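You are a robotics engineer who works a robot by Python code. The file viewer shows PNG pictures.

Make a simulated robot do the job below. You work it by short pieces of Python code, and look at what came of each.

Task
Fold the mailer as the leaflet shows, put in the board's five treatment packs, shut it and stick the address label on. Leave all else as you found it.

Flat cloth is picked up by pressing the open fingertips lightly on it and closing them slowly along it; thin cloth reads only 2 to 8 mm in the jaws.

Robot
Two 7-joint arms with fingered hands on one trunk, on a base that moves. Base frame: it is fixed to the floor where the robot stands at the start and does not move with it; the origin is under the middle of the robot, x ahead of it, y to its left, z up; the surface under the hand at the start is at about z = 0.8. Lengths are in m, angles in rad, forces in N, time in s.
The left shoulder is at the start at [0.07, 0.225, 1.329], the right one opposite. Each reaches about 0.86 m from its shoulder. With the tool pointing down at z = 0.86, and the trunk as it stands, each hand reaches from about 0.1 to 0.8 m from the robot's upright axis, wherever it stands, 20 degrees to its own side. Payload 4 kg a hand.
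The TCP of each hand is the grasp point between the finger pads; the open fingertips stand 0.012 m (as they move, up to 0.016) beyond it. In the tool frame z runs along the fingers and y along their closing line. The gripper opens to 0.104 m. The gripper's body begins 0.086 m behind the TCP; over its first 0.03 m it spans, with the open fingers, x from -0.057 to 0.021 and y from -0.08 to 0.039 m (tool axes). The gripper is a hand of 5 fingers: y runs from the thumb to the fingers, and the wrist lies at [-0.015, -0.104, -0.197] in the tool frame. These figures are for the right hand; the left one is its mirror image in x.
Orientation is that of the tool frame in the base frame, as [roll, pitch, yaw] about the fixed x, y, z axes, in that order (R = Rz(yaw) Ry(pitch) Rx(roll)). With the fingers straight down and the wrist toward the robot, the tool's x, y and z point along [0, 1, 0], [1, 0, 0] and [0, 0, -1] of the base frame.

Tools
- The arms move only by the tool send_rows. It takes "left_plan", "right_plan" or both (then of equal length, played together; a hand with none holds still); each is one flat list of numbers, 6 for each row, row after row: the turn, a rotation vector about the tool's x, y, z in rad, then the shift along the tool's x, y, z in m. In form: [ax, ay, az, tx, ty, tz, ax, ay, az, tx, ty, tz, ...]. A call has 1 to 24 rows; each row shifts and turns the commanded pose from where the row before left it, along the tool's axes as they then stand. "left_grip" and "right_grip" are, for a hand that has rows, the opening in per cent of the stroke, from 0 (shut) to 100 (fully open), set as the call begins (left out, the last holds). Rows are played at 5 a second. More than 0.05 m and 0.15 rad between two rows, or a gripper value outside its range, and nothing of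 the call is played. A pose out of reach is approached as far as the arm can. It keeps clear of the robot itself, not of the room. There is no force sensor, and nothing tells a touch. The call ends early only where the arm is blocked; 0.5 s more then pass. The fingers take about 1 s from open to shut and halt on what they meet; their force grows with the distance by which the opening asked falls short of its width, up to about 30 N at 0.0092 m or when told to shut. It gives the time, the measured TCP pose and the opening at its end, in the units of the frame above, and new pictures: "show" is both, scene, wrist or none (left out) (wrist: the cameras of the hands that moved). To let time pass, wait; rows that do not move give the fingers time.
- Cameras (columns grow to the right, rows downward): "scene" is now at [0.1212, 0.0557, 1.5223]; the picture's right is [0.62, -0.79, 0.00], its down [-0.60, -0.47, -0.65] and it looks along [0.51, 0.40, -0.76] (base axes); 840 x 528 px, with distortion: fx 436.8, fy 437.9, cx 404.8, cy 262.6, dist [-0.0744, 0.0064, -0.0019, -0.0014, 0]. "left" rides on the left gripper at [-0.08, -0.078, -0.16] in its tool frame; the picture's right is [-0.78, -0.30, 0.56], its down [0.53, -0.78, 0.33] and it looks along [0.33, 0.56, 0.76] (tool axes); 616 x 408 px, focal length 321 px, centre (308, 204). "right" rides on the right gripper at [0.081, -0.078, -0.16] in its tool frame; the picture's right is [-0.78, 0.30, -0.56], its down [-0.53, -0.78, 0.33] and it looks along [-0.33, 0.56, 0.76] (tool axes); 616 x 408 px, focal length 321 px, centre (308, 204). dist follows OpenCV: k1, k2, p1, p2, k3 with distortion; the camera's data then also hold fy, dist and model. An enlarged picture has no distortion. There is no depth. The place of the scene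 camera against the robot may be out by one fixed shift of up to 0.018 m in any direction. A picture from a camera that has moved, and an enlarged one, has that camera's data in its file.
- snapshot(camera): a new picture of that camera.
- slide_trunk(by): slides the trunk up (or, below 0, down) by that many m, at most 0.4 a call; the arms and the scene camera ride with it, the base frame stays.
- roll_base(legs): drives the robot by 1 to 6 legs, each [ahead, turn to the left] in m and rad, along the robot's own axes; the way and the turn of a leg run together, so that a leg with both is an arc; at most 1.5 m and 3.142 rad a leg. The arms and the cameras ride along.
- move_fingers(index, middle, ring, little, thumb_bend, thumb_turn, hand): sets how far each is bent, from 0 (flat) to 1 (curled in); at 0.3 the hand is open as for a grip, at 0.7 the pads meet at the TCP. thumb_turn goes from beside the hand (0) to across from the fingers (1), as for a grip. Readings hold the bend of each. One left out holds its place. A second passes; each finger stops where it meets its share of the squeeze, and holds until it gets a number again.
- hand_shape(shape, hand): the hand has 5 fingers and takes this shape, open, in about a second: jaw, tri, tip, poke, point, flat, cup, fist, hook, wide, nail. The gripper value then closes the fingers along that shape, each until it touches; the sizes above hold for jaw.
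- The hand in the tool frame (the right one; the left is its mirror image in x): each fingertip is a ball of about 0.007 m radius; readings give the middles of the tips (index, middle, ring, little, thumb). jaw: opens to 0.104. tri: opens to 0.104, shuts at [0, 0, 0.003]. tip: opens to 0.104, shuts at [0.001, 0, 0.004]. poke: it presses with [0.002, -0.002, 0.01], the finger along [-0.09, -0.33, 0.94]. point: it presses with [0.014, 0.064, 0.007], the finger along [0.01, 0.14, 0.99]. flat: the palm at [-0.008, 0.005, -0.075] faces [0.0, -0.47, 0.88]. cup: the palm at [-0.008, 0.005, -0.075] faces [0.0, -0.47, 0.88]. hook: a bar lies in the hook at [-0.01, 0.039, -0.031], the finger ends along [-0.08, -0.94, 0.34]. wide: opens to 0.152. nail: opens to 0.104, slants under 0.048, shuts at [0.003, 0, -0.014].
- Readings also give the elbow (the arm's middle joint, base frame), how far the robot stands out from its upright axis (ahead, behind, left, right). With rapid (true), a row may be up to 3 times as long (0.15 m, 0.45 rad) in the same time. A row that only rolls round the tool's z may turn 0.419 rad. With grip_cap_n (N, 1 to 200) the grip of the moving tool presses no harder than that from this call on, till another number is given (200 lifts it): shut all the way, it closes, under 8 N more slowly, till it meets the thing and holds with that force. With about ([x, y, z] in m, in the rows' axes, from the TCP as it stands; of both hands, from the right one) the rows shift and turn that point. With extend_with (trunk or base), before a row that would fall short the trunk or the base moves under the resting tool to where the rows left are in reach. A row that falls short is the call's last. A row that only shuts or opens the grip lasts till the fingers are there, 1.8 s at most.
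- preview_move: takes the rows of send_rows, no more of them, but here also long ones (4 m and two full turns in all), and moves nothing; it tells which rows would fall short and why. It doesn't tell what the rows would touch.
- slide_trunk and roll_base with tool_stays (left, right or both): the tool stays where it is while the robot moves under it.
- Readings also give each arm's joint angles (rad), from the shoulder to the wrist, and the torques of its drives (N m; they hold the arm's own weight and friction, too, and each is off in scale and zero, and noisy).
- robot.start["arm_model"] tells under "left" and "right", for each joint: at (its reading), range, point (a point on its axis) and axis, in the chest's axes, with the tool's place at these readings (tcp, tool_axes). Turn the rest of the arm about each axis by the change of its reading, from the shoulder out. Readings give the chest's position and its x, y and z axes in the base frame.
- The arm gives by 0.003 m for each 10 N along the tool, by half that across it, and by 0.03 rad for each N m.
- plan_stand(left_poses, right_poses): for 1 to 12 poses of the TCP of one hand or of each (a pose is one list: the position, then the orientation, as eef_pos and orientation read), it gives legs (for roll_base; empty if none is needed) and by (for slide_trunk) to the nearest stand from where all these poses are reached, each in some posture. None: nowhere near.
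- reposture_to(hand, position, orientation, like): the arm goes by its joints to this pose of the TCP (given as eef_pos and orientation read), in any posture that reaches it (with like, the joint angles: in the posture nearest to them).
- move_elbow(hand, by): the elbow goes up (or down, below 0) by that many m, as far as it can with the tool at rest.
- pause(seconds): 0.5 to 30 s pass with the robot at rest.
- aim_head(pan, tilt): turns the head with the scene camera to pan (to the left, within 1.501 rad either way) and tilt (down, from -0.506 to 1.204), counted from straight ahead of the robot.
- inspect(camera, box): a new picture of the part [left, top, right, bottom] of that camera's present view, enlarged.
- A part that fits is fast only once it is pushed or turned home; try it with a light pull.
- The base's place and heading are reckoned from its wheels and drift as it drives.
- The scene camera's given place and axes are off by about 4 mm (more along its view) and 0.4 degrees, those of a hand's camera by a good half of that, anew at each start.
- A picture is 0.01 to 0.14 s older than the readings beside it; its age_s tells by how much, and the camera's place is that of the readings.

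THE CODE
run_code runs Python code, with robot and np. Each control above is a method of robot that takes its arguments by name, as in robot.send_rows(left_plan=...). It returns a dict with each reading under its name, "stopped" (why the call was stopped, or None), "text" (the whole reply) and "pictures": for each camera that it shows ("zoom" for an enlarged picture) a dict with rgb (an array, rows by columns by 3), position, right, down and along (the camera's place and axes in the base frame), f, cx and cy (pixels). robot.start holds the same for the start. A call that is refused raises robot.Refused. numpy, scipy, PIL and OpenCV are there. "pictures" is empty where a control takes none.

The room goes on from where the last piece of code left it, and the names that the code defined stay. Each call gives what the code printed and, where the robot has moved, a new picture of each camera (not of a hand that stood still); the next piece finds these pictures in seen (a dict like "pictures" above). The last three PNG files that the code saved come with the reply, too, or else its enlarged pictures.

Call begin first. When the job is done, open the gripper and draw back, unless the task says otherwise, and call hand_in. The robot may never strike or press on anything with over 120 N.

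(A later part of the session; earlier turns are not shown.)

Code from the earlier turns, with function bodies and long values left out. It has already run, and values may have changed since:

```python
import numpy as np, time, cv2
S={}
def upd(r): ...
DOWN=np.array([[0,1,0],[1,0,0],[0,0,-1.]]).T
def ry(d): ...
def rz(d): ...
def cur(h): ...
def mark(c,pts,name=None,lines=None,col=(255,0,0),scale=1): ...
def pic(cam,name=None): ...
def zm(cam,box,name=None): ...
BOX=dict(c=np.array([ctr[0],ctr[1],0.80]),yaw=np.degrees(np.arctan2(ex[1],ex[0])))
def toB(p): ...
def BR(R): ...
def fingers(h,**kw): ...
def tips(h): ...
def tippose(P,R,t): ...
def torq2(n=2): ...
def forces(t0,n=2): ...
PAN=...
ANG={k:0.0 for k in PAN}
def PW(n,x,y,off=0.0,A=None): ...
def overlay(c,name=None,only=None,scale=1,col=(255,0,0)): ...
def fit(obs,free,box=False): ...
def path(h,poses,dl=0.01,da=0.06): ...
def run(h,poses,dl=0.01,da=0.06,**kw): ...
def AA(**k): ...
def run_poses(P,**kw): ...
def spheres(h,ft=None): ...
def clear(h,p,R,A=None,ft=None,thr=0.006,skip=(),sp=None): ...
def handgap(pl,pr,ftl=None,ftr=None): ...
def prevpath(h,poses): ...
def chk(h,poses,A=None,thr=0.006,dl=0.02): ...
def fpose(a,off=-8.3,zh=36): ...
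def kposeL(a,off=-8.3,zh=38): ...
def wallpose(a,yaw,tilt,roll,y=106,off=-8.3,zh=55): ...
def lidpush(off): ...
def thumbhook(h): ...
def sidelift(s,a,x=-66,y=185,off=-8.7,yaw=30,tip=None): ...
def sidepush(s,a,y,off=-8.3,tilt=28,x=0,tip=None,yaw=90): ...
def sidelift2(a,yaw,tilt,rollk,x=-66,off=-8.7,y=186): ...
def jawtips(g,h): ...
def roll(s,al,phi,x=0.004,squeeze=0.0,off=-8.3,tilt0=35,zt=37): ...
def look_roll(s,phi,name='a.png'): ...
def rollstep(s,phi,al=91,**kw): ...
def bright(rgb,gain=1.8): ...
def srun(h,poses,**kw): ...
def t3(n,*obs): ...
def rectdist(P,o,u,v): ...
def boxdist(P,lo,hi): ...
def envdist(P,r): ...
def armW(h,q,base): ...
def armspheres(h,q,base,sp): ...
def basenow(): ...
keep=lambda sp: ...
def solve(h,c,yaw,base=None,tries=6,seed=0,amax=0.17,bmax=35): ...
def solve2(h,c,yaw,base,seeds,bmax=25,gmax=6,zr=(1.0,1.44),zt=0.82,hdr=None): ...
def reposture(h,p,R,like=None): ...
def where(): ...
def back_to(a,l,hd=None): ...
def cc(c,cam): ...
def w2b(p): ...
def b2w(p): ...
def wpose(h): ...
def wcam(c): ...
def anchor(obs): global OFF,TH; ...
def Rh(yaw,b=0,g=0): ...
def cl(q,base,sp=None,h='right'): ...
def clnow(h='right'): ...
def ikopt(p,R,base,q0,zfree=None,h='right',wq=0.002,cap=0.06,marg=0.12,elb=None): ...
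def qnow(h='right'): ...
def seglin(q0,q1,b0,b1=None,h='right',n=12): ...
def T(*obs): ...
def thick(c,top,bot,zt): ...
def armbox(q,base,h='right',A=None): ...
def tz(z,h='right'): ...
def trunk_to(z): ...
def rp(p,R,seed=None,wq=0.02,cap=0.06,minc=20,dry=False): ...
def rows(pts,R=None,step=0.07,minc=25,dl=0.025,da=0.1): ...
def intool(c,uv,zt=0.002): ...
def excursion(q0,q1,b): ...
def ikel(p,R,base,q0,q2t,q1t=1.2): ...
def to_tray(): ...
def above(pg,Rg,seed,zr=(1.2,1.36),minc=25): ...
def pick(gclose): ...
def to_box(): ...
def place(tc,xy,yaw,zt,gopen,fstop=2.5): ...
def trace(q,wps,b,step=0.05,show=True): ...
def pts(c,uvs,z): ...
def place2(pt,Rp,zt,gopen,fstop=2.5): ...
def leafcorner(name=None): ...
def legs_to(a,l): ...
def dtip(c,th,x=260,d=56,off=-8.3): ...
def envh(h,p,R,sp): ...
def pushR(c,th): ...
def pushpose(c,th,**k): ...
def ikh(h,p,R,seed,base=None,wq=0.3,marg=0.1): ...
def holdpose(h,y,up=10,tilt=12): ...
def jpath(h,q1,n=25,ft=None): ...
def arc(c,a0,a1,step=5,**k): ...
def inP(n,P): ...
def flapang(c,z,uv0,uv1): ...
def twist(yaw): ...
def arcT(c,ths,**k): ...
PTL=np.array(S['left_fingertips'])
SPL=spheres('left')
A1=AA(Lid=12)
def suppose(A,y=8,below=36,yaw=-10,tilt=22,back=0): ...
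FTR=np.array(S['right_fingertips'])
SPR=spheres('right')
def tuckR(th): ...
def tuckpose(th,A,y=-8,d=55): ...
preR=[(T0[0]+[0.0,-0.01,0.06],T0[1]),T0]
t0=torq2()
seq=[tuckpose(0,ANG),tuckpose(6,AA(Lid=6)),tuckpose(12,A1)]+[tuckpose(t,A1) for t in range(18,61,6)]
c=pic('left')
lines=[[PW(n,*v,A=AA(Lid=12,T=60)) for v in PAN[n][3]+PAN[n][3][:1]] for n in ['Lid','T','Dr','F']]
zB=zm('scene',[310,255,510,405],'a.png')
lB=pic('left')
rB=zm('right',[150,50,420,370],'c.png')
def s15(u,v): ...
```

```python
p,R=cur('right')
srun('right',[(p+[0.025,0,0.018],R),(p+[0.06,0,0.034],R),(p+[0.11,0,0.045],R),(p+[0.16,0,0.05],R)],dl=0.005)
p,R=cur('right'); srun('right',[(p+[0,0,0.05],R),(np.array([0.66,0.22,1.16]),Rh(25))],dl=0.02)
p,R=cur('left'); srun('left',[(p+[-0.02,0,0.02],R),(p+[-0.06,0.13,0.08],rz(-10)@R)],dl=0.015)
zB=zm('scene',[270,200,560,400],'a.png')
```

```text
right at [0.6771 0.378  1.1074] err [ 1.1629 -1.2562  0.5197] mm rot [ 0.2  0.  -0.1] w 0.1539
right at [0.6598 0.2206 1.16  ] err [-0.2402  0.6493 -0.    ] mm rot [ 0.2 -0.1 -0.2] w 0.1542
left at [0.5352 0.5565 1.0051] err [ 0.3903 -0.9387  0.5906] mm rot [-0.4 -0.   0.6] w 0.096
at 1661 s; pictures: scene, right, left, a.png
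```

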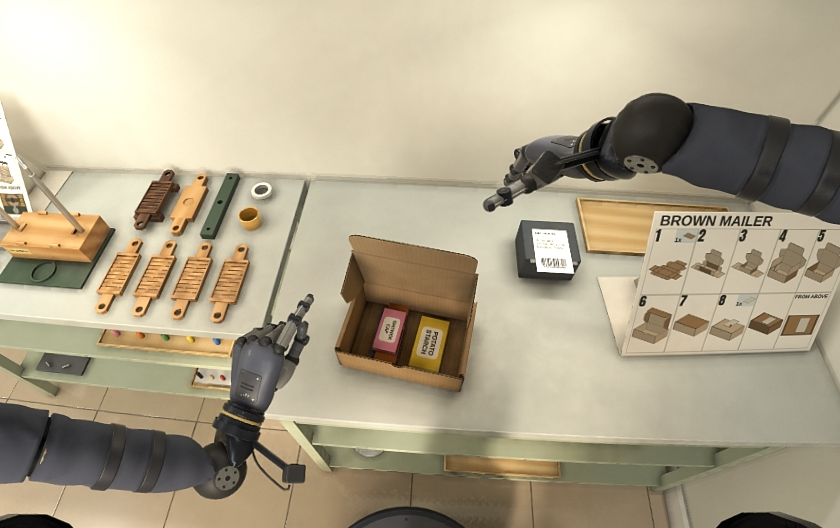

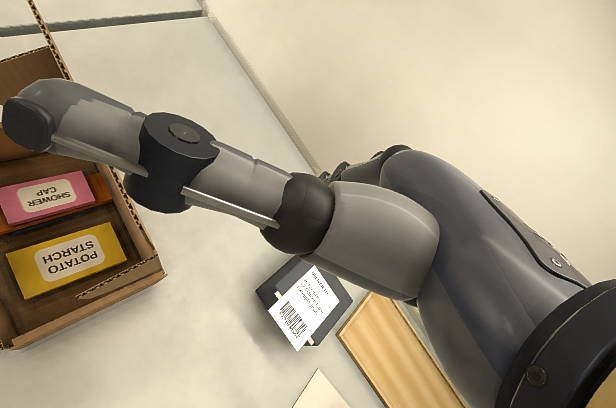

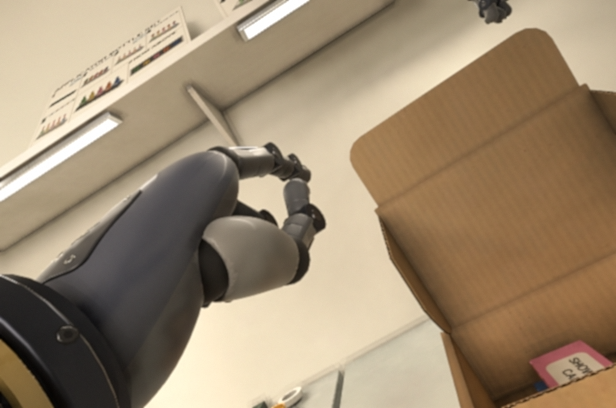

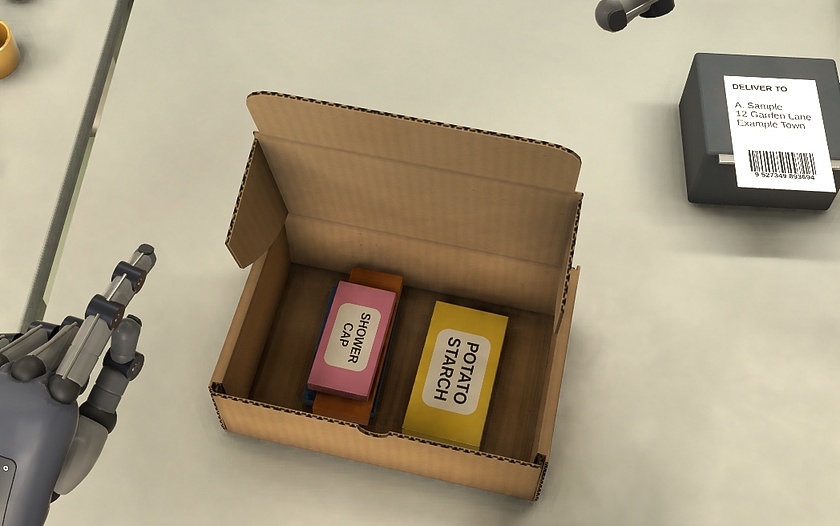

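```python
ANG.update(K=87,Lid=8,T=5); lB=pic('left')
fit([(zB,'base',(-77.5,119.5),(222,429)),(zB,'base',(-77.5,-119.5),(535,501)),(zB,'F',(-154,115),(211,392)),(zB,'F',(-154,-115),(545,467)),(zB,'Lid',(303,107),(254,132)),(zB,'Lid',(303,-107),(583,193)),(zB,'Dl',(272,175),(227,243)),(zB,'Dr',(272,-175),(561,309)),(zB,'K',(153.5,107),(288,213)),(zB,'K',(153.5,-115),(577,268)),(zB,'T',(371,97),(251,96)),(zB,'T',(371,-97),(577,154)),(lB,'T',(371,97),(353,146)),(lB,'Lid',(303,107),(375,209)),(lB,'Lid',(303,-107),(586,84)),(lB,'K',(153.5,107),(449,331))],['F','K','Lid','Dl','Dr','T'],box=True)
overlay(zB,'a.png',only=['Lid','T','Dr','Dl','F','K']);
```

```text
{'F': np.float64(86.2), 'K': np.float64(91.2), 'Lid': np.float64(11.9), 'Dl': np.float64(84.8), 'Dr': np.float64(90.1), 'T': np.float64(4.1)} {'c': array([0.6146, 0.3934, 0.8   ]), 'yaw': np.float64(-10.6816527470831)} res [1.7 2.4 2.3 2.  1.2 0.2 0.6 0.7 0.8 1.8 0.7 0.8 6.2 0.4 1.  3.2]
at 1661 s; pictures: a.png
```

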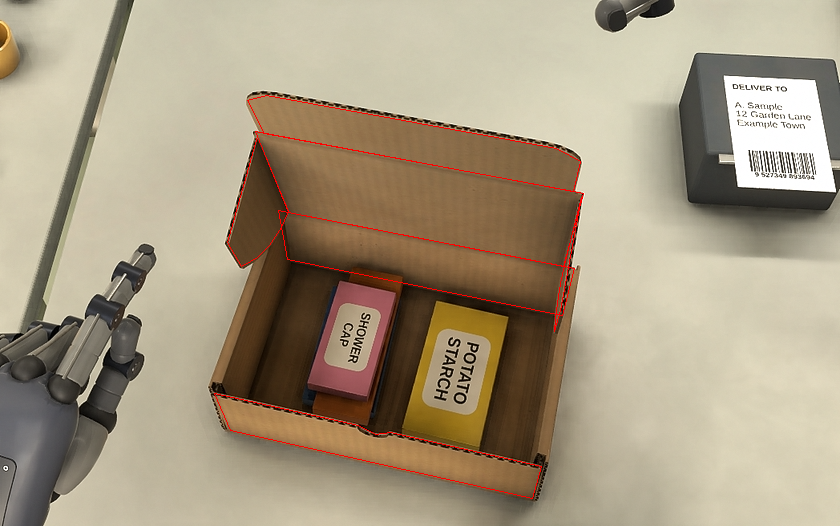

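```python
A1=AA(Lid=ANG['Lid']-2)
def tuckR(th): return BR(Rh(0,0,0))
def tuck2(th,A=None):
    A=A or A1; d=float(np.interp(th,[0,60,95],[62,50,48])); return tuckpose(th,A,y=6,d=d)
def sup2(th,back=0):
    below=float(np.interp(th,[0,30,60,90],[12,24,36,46])); return suppose(A1,y=0,below=below,tilt=22,back=back)
for th in (4,30,60,80,92):
    A=dict(A1); A['T']=th
    print(th,clear('left',*sup2(th),A=A,thr=0.012,sp=SPL),'|',clear('right',*tuck2(th),A=A,thr=0.004,sp=SPR),handgap(sup2(th),tuck2(th),PTL,FTR))
preL=[sup2(4,back=75),sup2(4,back=10)]
T0=tuck2(-14,ANG); preR=[(T0[0]+[0.0,-0.01,0.06],T0[1]),T0]
ml=chk('left',preL); mr=chk('right',preR)
print(prevpath('right',path('right',preR+[tuck2(t) for t in range(0,96,10)])))
```

```text
4 {'Lid:idxT': 0, 'Lid:idx3': 5, 'T:idx3': 8, 'T:idxT': 8, 'Lid:idx2': 12} | {'T:idxT': 0, 'T:midT': 1, 'T:ringT': 2, 'T:idx3': 2} (54, 'idx2', 'midT')
30 {'Lid:idxT': 0, 'Lid:idx3': 5, 'Lid:idx2': 12} | {'T:midT': 0, 'T:idxT': 0, 'T:ringT': 3} (46, 'idx1', 'midT')
60 {'Lid:idxT': 0, 'Lid:idx3': 5, 'Lid:idx2': 12} | {'T:midT': 0, 'T:idxT': 1, 'T:ringT': 3} (34, 'idx1', 'midT')
80 {'Lid:idxT': 0, 'Lid:idx3': 5, 'Lid:idx2': 12} | {'T:midT': 0, 'T:idxT': 1, 'T:ringT': 3} (25, 'idx1', 'midT')
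92 {'Lid:idxT': 0, 'Lid:idx3': 5, 'Lid:idx2': 12} | {'T:midT': 0, 'T:idxT': 1, 'T:ringT': 3} (18, 'idx1', 'midT')
clear left {} | every row is in reach
clear right {} | every row is in reach
every row is in reach
at 1661 s; pictures: scene
```

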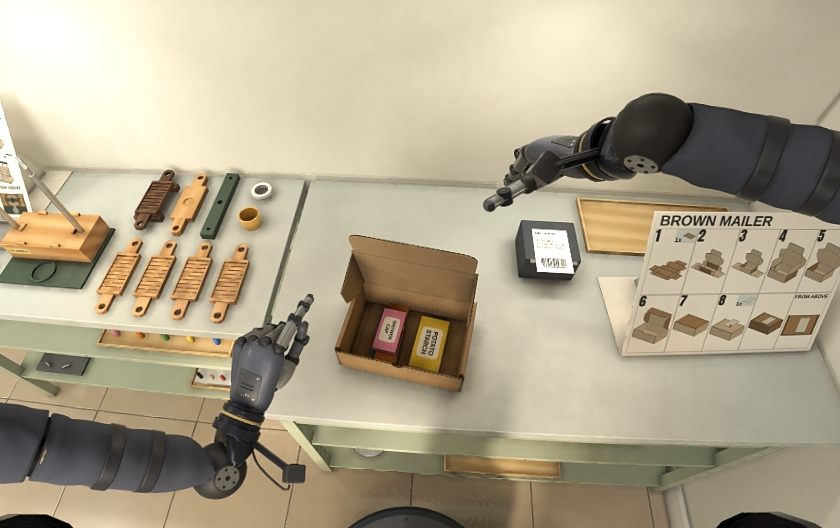

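```python
def tuck2(th,A=None):
    A=A or A1; d=float(np.interp(th,[0,60,95],[62,50,48])); return tuckpose(th,A,y=1,d=d)
T0=tuck2(-14,ANG); preR=[(T0[0]+[0.0,-0.01,0.06],T0[1]),T0]
srun('left',preL+[sup2(0)],dl=0.015,da=0.1); srun('right',preR,dl=0.02,da=0.1)
srun('right',[tuck2(-2)],dl=0.005)
t0=torq2()
ths=np.arange(2,47,4)
run_poses({'left':[sup2(t) for t in ths],'right':[tuck2(t) for t in ths]}); print(forces(t0))
def ov(c,A,name,only=('Lid','T','Dr','Dl','F'),scale=1):
    return mark(c,None,name,[[PW(n,*v,A=A) for v in PAN[n][3]+PAN[n][3][:1]] for n in only],scale=scale)
A=dict(A1); A['T']=44; lB=pic('left'); ov(lB,A,'a.png',scale=1.4); zB=zm('scene',[310,240,520,400]); ov(zB,A,'b.png');
```

```text
left at [0.6368 0.4052 0.9524] err [-0.1006 -0.7876 -0.5251] mm rot [ 0.1 -0.   0.4] w 0.096
right at [0.6068 0.397  1.0897] err [-0.1665 -1.1648  1.2536] mm rot [ 0.3 -0.  -0. ] w 0.1543
right at [0.602  0.3993 1.0897] err [ 0.7219  0.081  -0.5091] mm rot [ 0.3 -0.1 -0. ] w 0.1543
left at [0.6387 0.4051 0.9348] err [-1.7252 -0.2894 -0.0703] mm rot [-0.2 -0.2  0. ] w 0.096
right at [0.5661 0.4063 1.0655] err [ 2.4341 -0.0661  2.1853] mm rot [ 0.2 -0.4 -0.2] w 0.1553
{'left': array([-4. ,  0.5, -0.4]), 'right': array([ 2.6, -0.2,  4.2])}
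at 1674 s; pictures: scene, right, left, a.png, b.png
```

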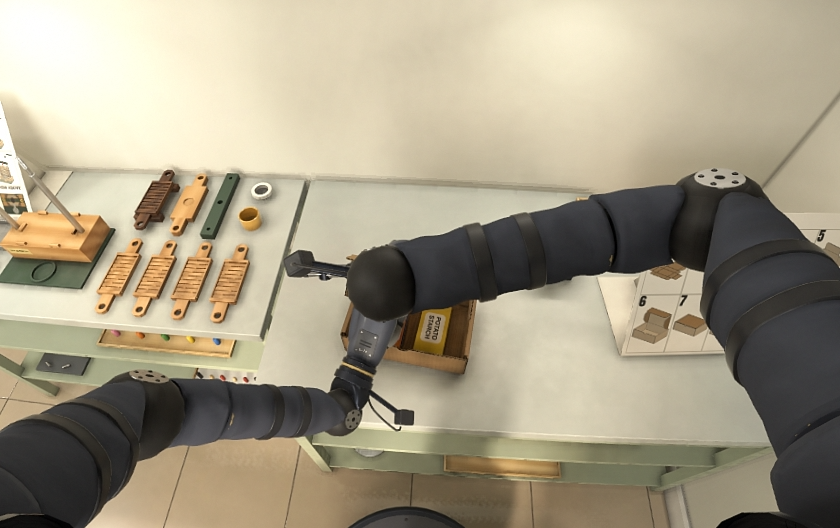

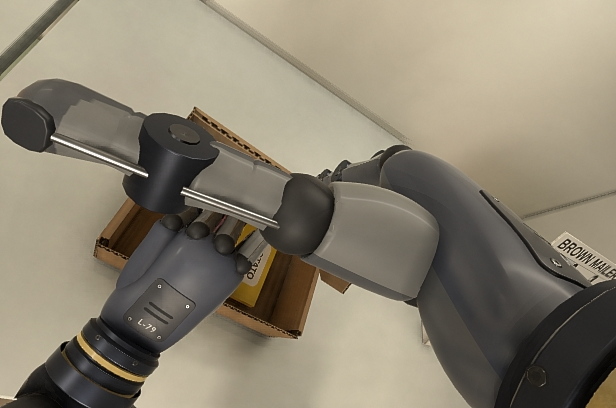

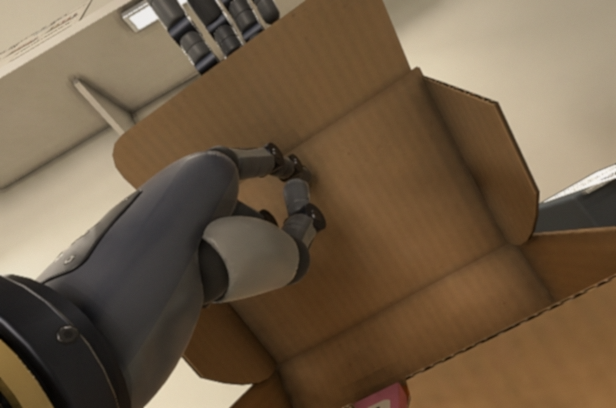

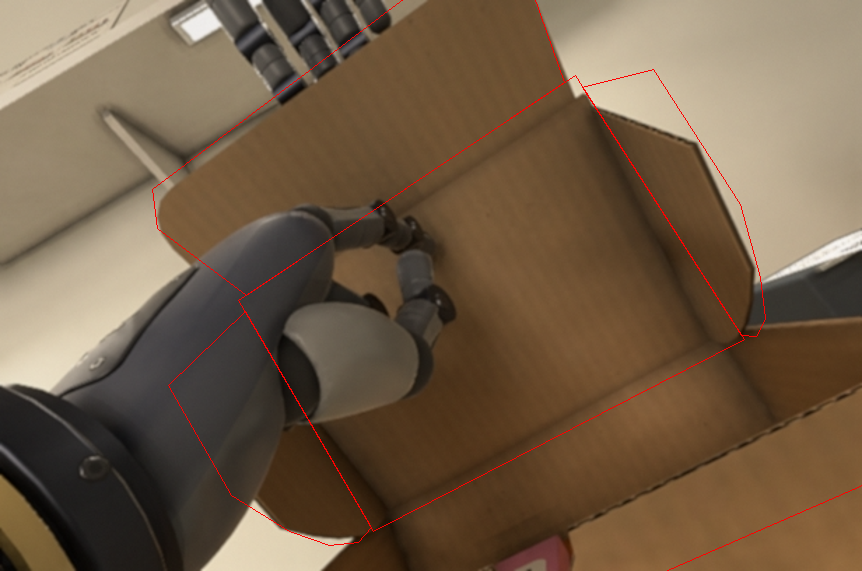

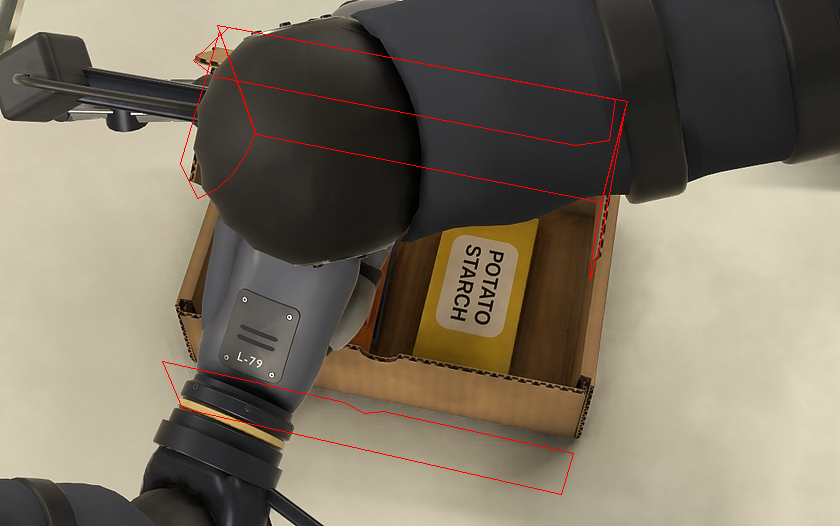

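```python
rB=pic('right')
ANG.update(K=90,Lid=25,T=25)
fit([(zB,'base',(-77.5,-119.5),(577,437)),(zB,'F',(-154,-115),(589,395)),(zB,'F',(-154,115),(178,309)),(zB,'base',(-77.5,119.5),(194,354)),(zB,'Dr',(272,-175),(597,262)),
     (lB,'Dr',(272,-175),(497,103)),(lB,'Dr',(219,-175),(538,190)),(lB,'Lid',(303,-107),(418,68)),(lB,'K',(153.5,-107),(508,243)),(lB,'K',(153.5,107),(277,367)),(lB,'T',(371,97),(116,150)),(rB,'T',(371,97),(195,110)),(rB,'F',(-154,115),(99,244)),(rB,'F',(-154,-115),(297,336))],['F','K','Lid','T'],box=True)
print(inP('Lid',tips('left')[0]),[inP('T',t) for t in tips('right')[:3]],S['right_fingertips'],S['left_fingertips'][0])
overlay(lB,'a.png',only=['Lid','T','Dr','Dl','F'],scale=1.4);
```

```text
{'F': np.float64(84.9), 'K': np.float64(95.2), 'Lid': np.float64(20.9), 'T': np.float64(11.3)} {'c': array([0.6508, 0.3883, 0.8   ]), 'yaw': np.float64(-9.886286738580274)} res [1.3 3.9 1.4 1.4 2.6 1.2 2.7 1.5 2.3 0.8 4.1 5.7 0.7 2.7]
[284.4  -4.    8.7] [array([362.5,   7.2,  -4.4]), array([361.6,  -8.5,  -5.5]), array([363.9, -26.5,  -5.6])] [[0.0056, 0.0588, 0.0023], [-0.0101, 0.0604, 0.0023], [-0.0281, 0.0594, 0.0003], [-0.0435, 0.0574, -0.0202], [0.1078, -0.0431, -0.0874]] [-0.0141, 0.0617, -0.0001]
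at 1674 s; pictures: a.png
```

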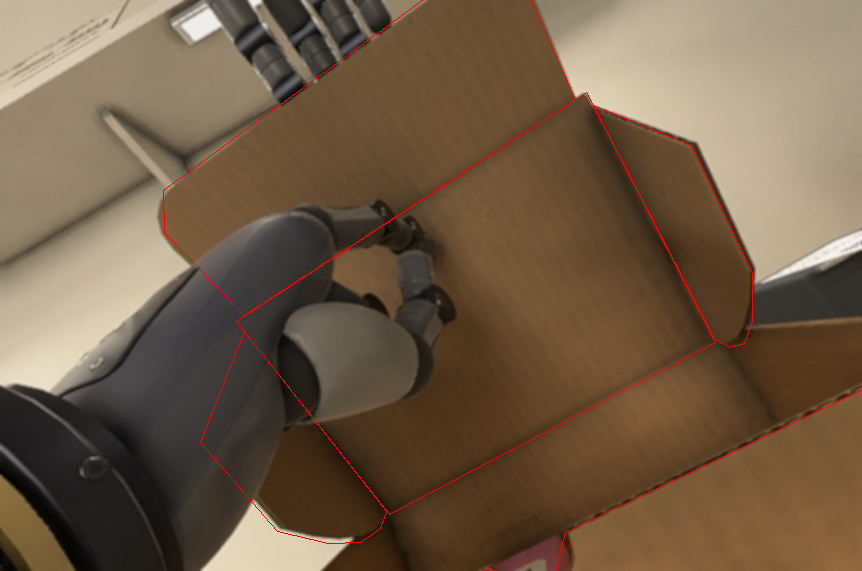

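```python
p,R=cur('right'); u=rz(BOX['yaw'])@[1,0,0]
srun('right',[(p+0.025*u+[0,0,0.015],R),(p+0.06*u+[0,0,0.03],R),(p+0.085*u+[0,0,0.05],R),(p+0.085*u+[0,0,0.085],R)],dl=0.006)
srun('right',[(np.array([0.66,0.17,1.17]),Rh(25))],dl=0.02)
p,R=cur('left'); srun('left',[(p-0.03*u+[0,0,0.02],R),(p-0.10*u+[0,0,0.075],R)],dl=0.015)
fingers('left',thumb_bend=0.0,thumb_turn=1.0); upd(robot.pause(seconds=2.0))
FTL=np.array(S['left_fingertips']); print(FTL,S['left_bend'])
zB=zm('scene',[280,200,570,400],'a.png'); lB=pic('left')
```

```text
right at [0.6497 0.3931 1.1472] err [ 2.2495  1.3553 -1.1147] mm rot [ 0.3 -0.1 -0. ] w 0.1546
right at [0.6604 0.1703 1.1682] err [ 0.422   0.2529 -1.8   ] mm rot [-0.1 -0.2 -0.4] w 0.1546
left at [0.5425 0.4222 1.0111] err [ 0.6216 -0.3378  1.2297] mm rot [-0.1 -0.   0.4] w 0.096
[[-0.0135  0.0631 -0.0001]
 [ 0.0098 -0.0069 -0.0569]
 [ 0.025  -0.0091 -0.0628]
 [ 0.037  -0.0101 -0.0664]
 [-0.0025 -0.0779 -0.0075]] [0.29, 1.0, 1.0, 1.0, 0.0, 0.96]
at 1689 s; pictures: scene, right, left, a.png
```

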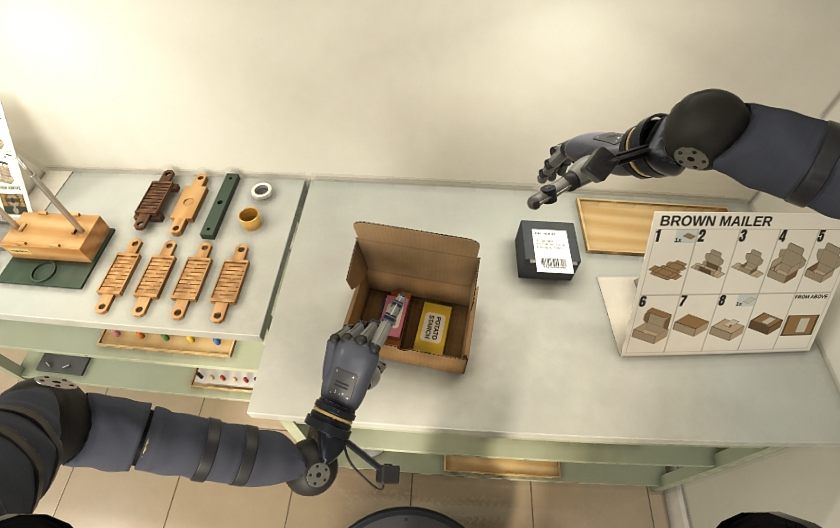

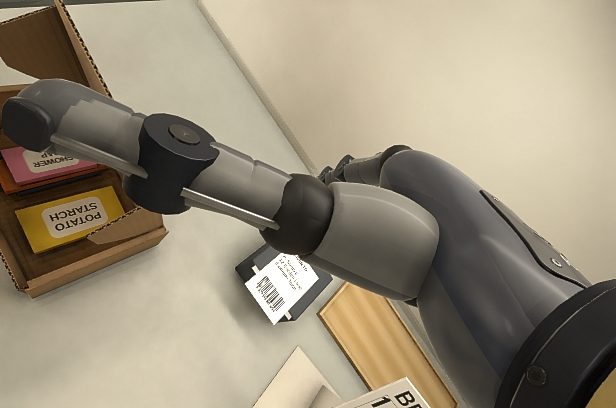

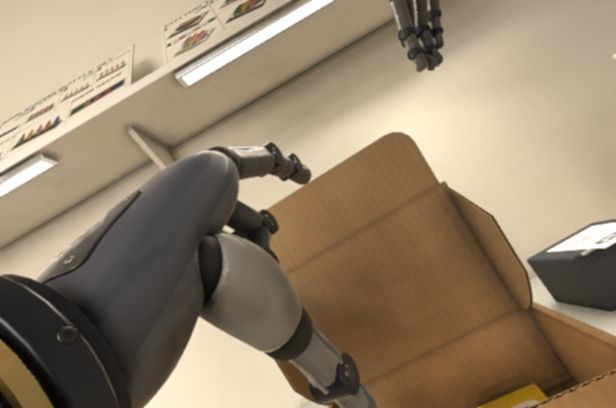

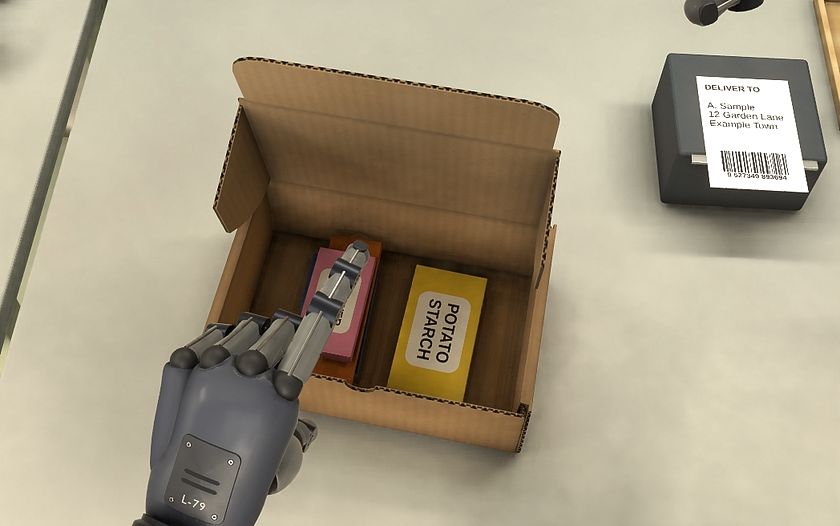

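```python
ANG.update(K=90,Lid=12,T=5)
fit([(zB,'base',(-77.5,-119.5),(516,452)),(zB,'F',(-154,-115),(527,418)),(zB,'Lid',(303,107),(239,99)),(zB,'Lid',(303,-107),(560,151)),(zB,'Dl',(272,175),(214,206)),(zB,'Dr',(272,-175),(541,262)),(zB,'K',(153.5,107),(271,180)),(zB,'K',(153.5,-115),(554,227)),(zB,'T',(371,97),(237,61)),(zB,'T',(371,-97),(555,111)),(lB,'Lid',(303,-107),(445,183)),(lB,'Dr',(272,-175),(492,213)),(lB,'Dr',(219,-175),(526,266))],['F','K','Lid','Dl','Dr','T'],box=True)
fingers('left',index=0.1); upd(robot.pause(seconds=2.0))
FTL=np.array(S['left_fingertips']); print(FTL,S['left_bend']); SPL=spheres('left')
A1=dict(ANG)
def sup3(below,tilt,y=0,yaw=-5,back=0,A=None):
    R=BR(rz(yaw)@ry(-(90-tilt))@DOWN); return tippose(PW('Lid',303-below,y,8.3+back,A or A1),R,FTL[0])
for below in (30,45):
  for tilt in (28,34,40,44):
    p,R=sup3(below,tilt); A=dict(A1); A['T']=90
    print(below,tilt,'thumb',(toB(p+R@FTL[4])*1000).round(0),clear('left',p,R,A=A,thr=0.012,sp=SPL))
```

```text
{'F': np.float64(84.8), 'K': np.float64(92.2), 'Lid': np.float64(11.3), 'Dl': np.float64(84.5), 'Dr': np.float64(88.1), 'T': np.float64(5.4)} {'c': array([0.6491, 0.3876, 0.8   ]), 'yaw': np.float64(-9.352774185563888)} res [3.5 1.5 1.5 1.1 0.5 2.7 0.5 2.6 0.4 0.4 1.9 0.9 3.8]
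[[-0.01    0.0843 -0.0141]
 [ 0.0098 -0.0069 -0.0569]
 [ 0.025  -0.0091 -0.0628]
 [ 0.037  -0.0101 -0.0664]
 [-0.0025 -0.0779 -0.0075]] [0.11, 1.0, 1.0, 1.0, 0.0, 0.96]
30 28 thumb [-32.  14.  46.] {'Lid:idxT': 0, 'F:th1': 3, 'Lid:idx3': 6, 'T:idx1': 6, 'F:th2': 7, 'T:idx2': 7}
30 34 thumb [-47.  15.  54.] {'Lid:idxT': 0, 'T:idx1': 2, 'F:th2': 3, 'T:idx2': 3, 'F:th1': 4, 'Lid:idx3': 5, 'F:th3': 9, 'T:idx3': 11}
30 40 thumb [-60.  16.  64.] {'F:th2': -4, 'F:th3': -3, 'T:idx1': -1, 'T:idx2': 0, 'Lid:idxT': 0, 'Lid:idx3': 5, 'T:mid1': 7, 'T:ring1': 9, 'T:idx3': 10, 'T:palm': 10, 'Lid:idx2': 12}
30 44 thumb [-69.  17.  71.] {'T:idx1': -4, 'T:idx2': -3, 'F:th3': -1, 'F:th2': -1, 'Lid:idxT': 0, 'T:mid1': 3, 'Lid:idx3': 4, 'T:ring1': 4, 'F:thT': 5, 'T:palm': 6, 'T:idx3': 9, 'Lid:idx2': 11}
45 28 thumb [-28.  14.  31.] {'Lid:idxT': 0, 'F:th1': 2, 'Lid:idx3': 6, 'F:th2': 9}
45 34 thumb [-43.  15.  39.] {'F:th1': -5, 'F:th2': -1, 'Lid:idxT': 0, 'Lid:idx3': 5, 'F:th3': 11}
45 40 thumb [-57.  16.  49.] {'F:th2': -4, 'F:th3': 0, 'Lid:idxT': 0, 'F:th1': 1, 'Lid:idx3': 5, 'Lid:idx2': 12}
45 44 thumb [-66.  17.  56.] {'F:th2': -8, 'F:th3': -7, 'Lid:idxT': 0, 'Lid:idx3': 4, 'F:thT': 7, 'F:th1': 10, 'Lid:idx2': 11, 'T:idx1': 11}
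at 1692 s; pictures: scene, left
```

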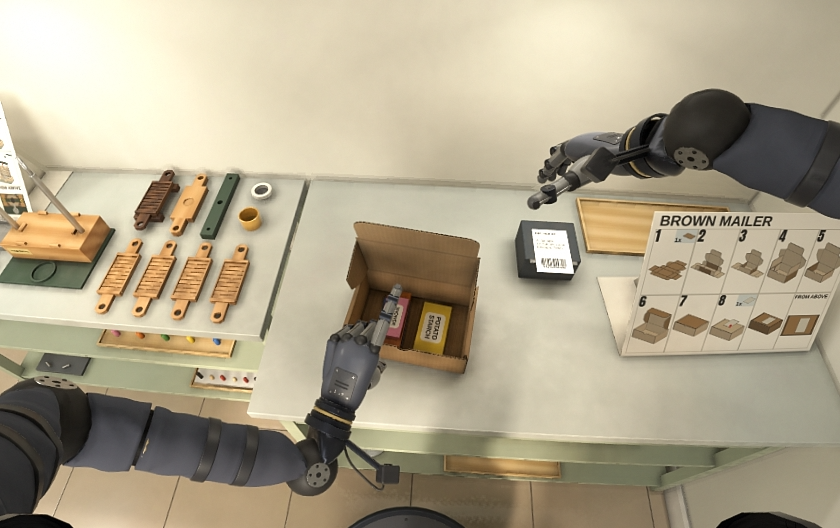

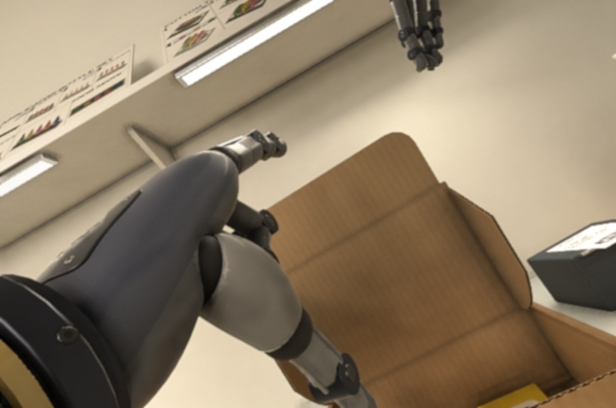

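```python
TG=sup3(30,29,y=2,yaw=-14,back=1); u=rz(BOX['yaw'])@[1,0,0]; dn=PW('Lid',200,0)-PW('Lid',300,0); dn/=np.linalg.norm(dn)
print((toB(TG[0]+TG[1]@FTL[4])*1000).round(1))
pre=[(TG[0]-0.07*u+[0,0,0.07],TG[1]),(TG[0]-0.024*u+[0,0,0.05],TG[1]),(TG[0]-0.005*u+[0,0,0.012],TG[1]),TG]
chk('left',pre)
srun('left',pre[:3],dl=0.012); t0=torq2(); srun('left',[TG],dl=0.004); print(forces(t0)['left'])
for k in range(1,8):
    run('left',[(TG[0]+dn*0.0015*k,TG[1])],dl=0.003,verbose=False); f=forces(t0)['left']; print(k,(toB(tips('left')[4])*1000).round(1),f,S['left_fingertips'][4])
    if f[2]>7: break
```

```text
[-32.2  26.9  46.9]
clear left {'Lid:idxT': 1, 'F:th1': 3} | every row is in reach
left at [0.6586 0.4048 0.9237] err [ 0.1893 -0.065   0.2627] mm rot [-0.3  0.1  0.2] w 0.1492
left at [0.6646 0.4028 0.9127] err [ 1.2298 -1.2626  1.2627] mm rot [-0.3  0.1  0.2] w 0.1492
[ 0.1 -0.   0.1]
1 [-31.2  25.7  46.1] [-0.3  0.   0.2] [-0.0025, -0.0779, -0.0075]
2 [-31.4  26.7  44.7] [-0.1  0.4  1. ] [-0.0008, -0.0769, -0.0071]
3 [-30.3  25.6  45.1] [0.9 0.1 3.9] [-0.004, -0.0765, -0.0071]
4 [-27.   28.5  45.1] [-0.5 -1.   3.1] [0.0014, -0.0733, -0.0053]
5 [-26.6  26.9  45. ] [-0.6 -0.5  4.7] [0.0014, -0.0733, -0.0053]
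6 [-25.6  27.1  44.5] [-1.7 -0.1  7.3] [0.0014, -0.0733, -0.0053]
at 1708 s; pictures: scene, left
```

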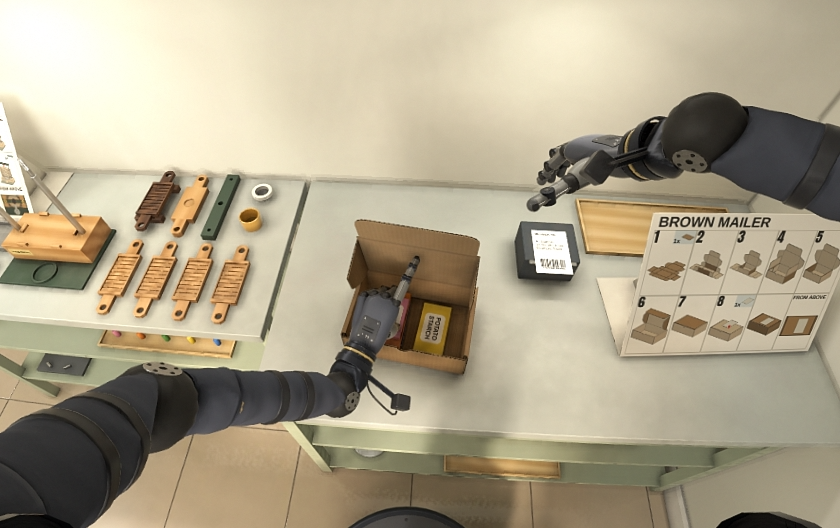

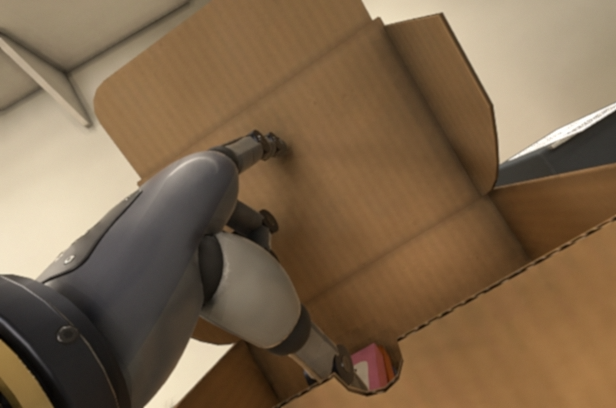

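```python
print(inP('Lid',tips('left')[0]))
def tuck2(th,A=None):
    A=A or A1; d=float(np.interp(th,[0,60,95],[61,56,54])); return tuckpose(th,A,y=2,d=d)
T0=tuck2(-12,ANG); preR=[(T0[0]+[0.0,-0.01,0.06],T0[1]),T0]
chk('right',preR); srun('right',preR,dl=0.02,da=0.1); srun('right',[tuck2(0)],dl=0.005)
t1=torq2()
run_poses({'right':[tuck2(t) for t in np.arange(4,47,3)]}); print(forces(t1))
A=dict(A1); A['T']=44; lB=pic('left'); ov(lB,A,'a.png',scale=1.4); zB=zm('scene',[310,240,520,400]); ov(zB,A,'b.png');
```

```text
[266.8   0.5   9.1]
clear right {} | every row is in reach
right at [0.6379 0.3939 1.0863] err [ 1.0455 -0.0284 -1.2342] mm rot [ 0.3  0.1 -0. ] w 0.1547
right at [0.6262 0.3966 1.0871] err [ 2.0685  0.6253 -0.5015] mm rot [ 0.4 -0.  -0. ] w 0.1547
right at [0.5878 0.4021 1.0644] err [ 2.0684 -0.1605  1.8501] mm rot [ 0.2 -0.9  0.1] w 0.1559
{'left': array([-4.4,  1.2, -0.3]), 'right': array([ 3.3, -0.5,  5.9])}
at 1719 s; pictures: scene, right, a.png, b.png
```

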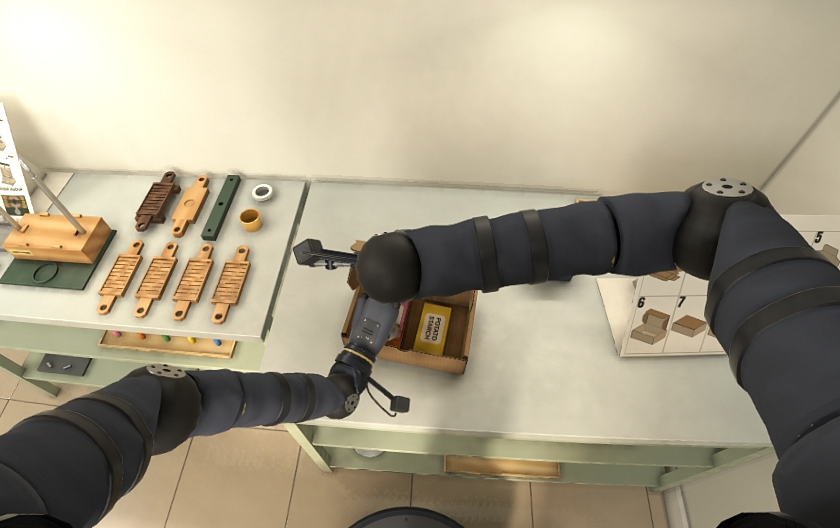

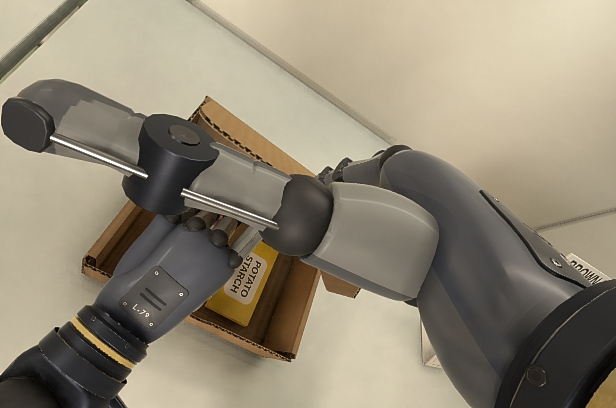

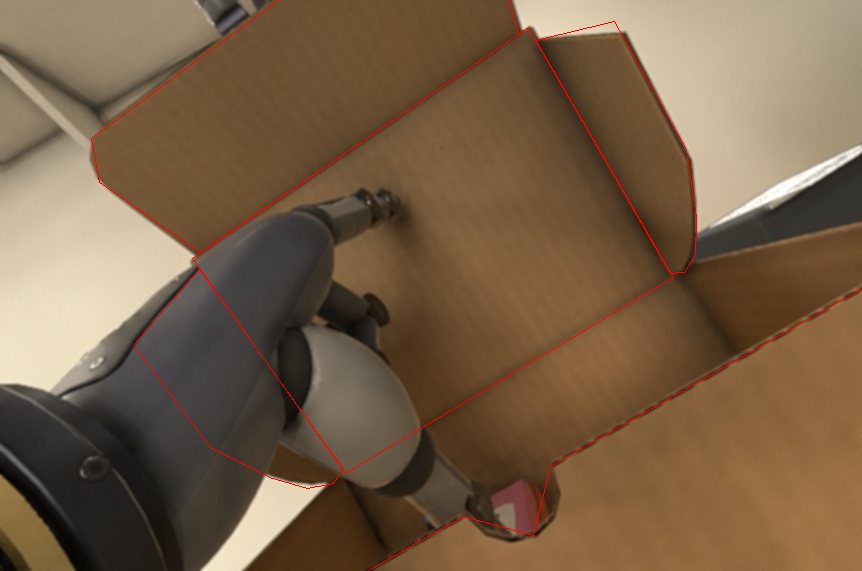

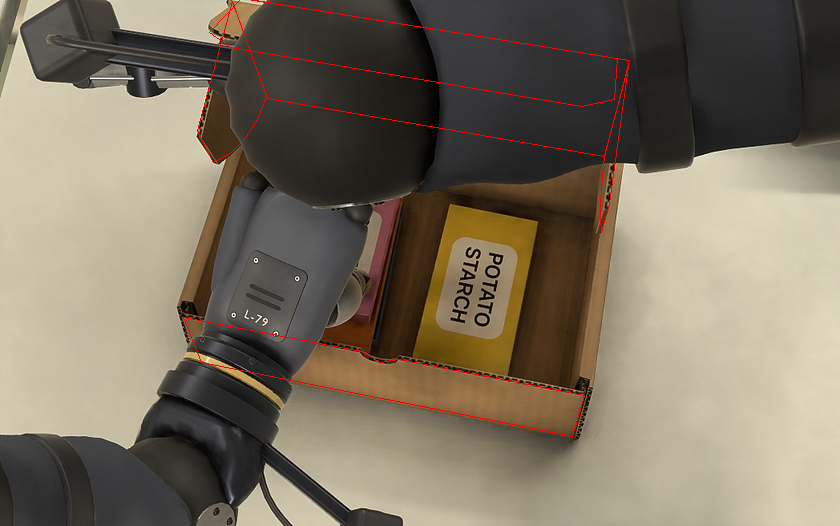

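```python
run_poses({'right':[tuck2(t) for t in np.arange(49,95,3)]}); print(forces(t1))
A=dict(A1); A['T']=92; lB=pic('left'); ov(lB,A,'a.png',scale=1.4); rB=pic('right'); ov(rB,A,'b.png',scale=1.4);
```

```text
right at [0.5791 0.4047 1.0195] err [2.2573 0.9812 1.4473] mm rot [ 0.3 -0.7  0.1] w 0.1553
{'left': array([-1.5,  0.1, -1.1]), 'right': array([ 2.5, -0.3,  5. ])}
at 1723 s; pictures: scene, right, left, a.png, b.png
```

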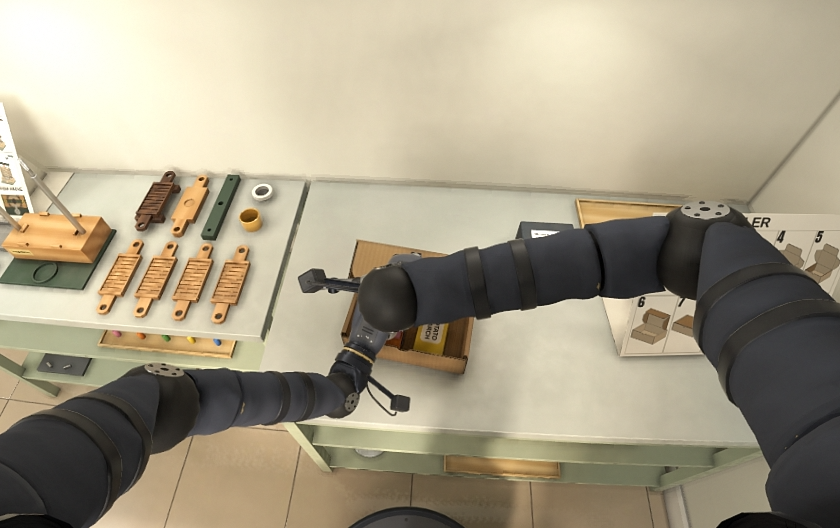

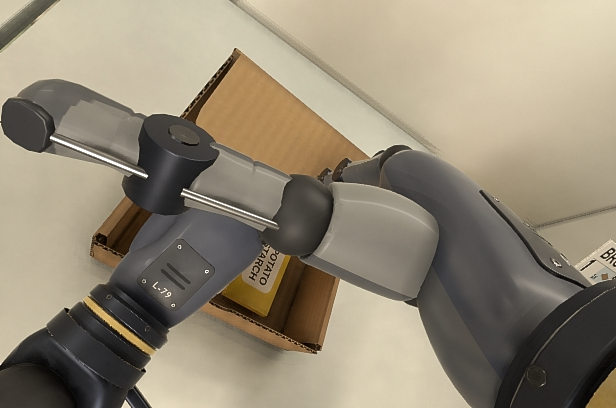

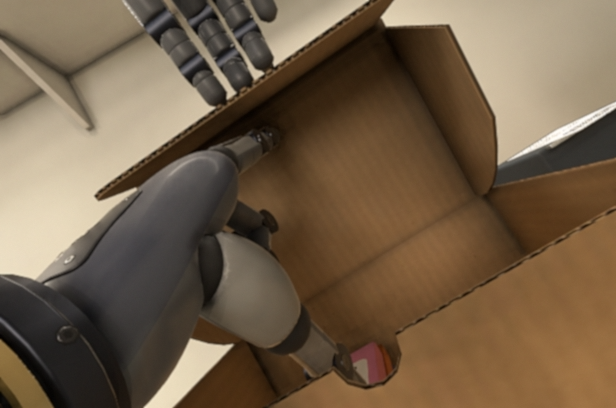

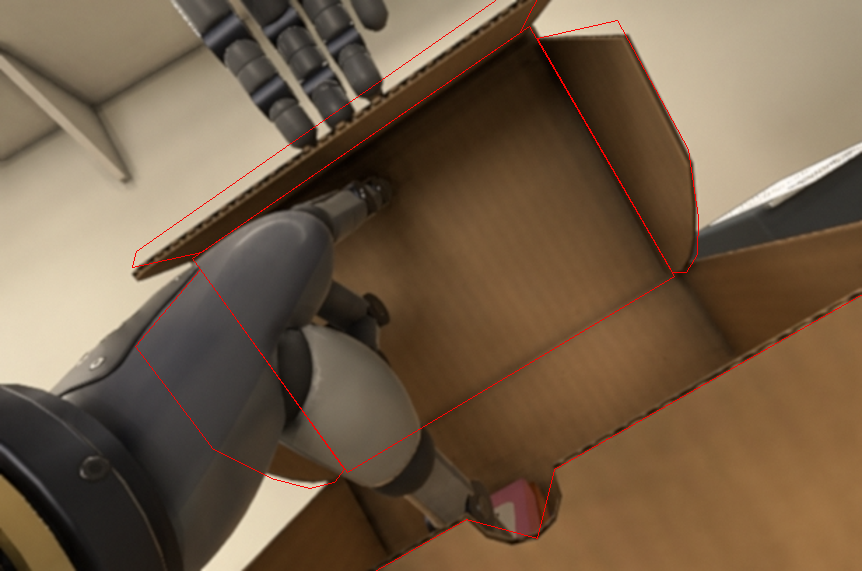

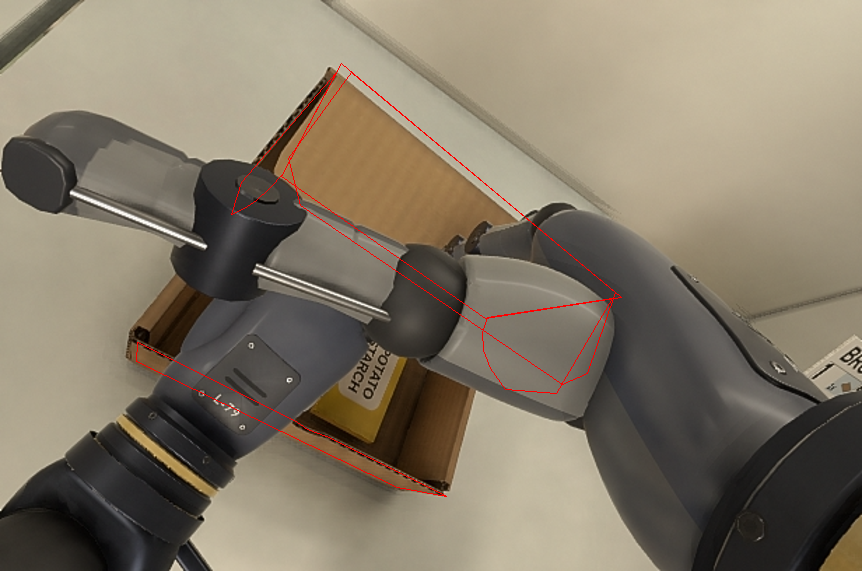

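```python
upd(robot.pause(seconds=2))
srun('right',[tuck2(t) for t in (85,75,65,52)],dl=0.008)
p,R=cur('right'); srun('right',[(p+[0,0,0.05],R),(np.array([0.66,0.17,1.17]),Rh(25))],dl=0.025)
ANG['T']=72
p,R=cur('left'); out=[(p+[0,0,0.008]-0.003*u,R),(p+[0,0,0.024]-0.016*u,R),(p+[0,0,0.042]-0.045*u,R),(p+[0,0,0.05]-0.12*u,R)]
print(chk('left',out)); print(S['left_fingertips'][0],S['left_bend'])
lB=pic('left'); overlay(lB,'a.png',only=['Lid','T','Dr','Dl','F'],scale=1.4);
```

```text
right at [0.5845 0.4039 1.0558] err [ 1.7237  1.1325 -1.6388] mm rot [ 0.2 -0.2  0. ] w 0.1553
right at [0.661  0.1693 1.1682] err [ 1.0213 -0.7171 -1.8   ] mm rot [ 0.4 -0.4 -0.1] w 0.1553
clear left {'T:idx2': -9, 'T:idx3': -8, 'T:idx1': -7, 'T:idxT': -5, 'F:thT': 0, 'Lid:idxT': 1, 'F:th2': 1, 'F:th3': 2, 'F:th1': 5} | every row is in reach
-9
[-0.0039, 0.0997, -0.028] [0.0, 1.0, 1.0, 1.0, 0.05, 0.97]
at 1731 s; pictures: scene, right, left, a.png
```

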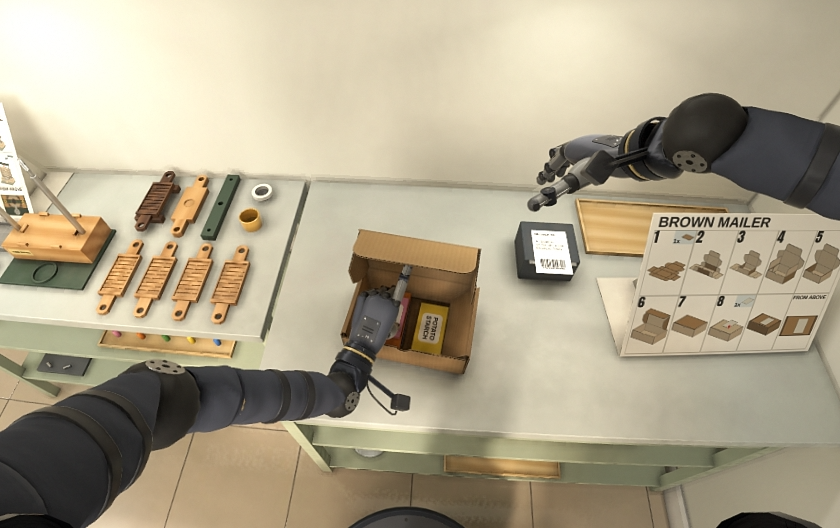

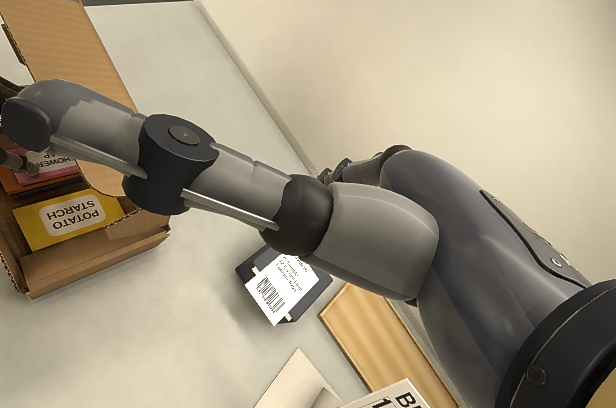

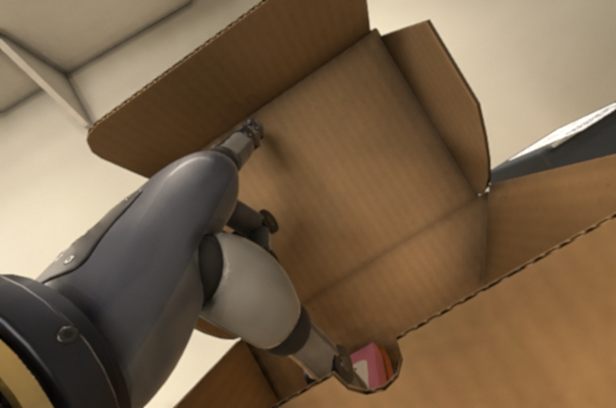

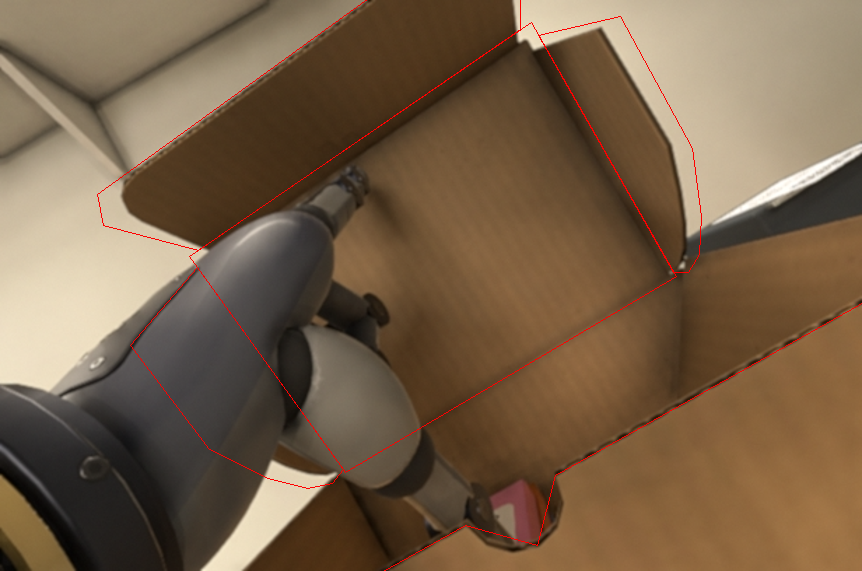

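```python
zB=zm('scene',[380,270,510,385],'a.png'); rB=zm('right',[0,150,220,310],'b.png'); lB=zm('left',[400,130,616,330],'c.png')
```

```text
at 1731 s; pictures: a.png, b.png, c.png
```

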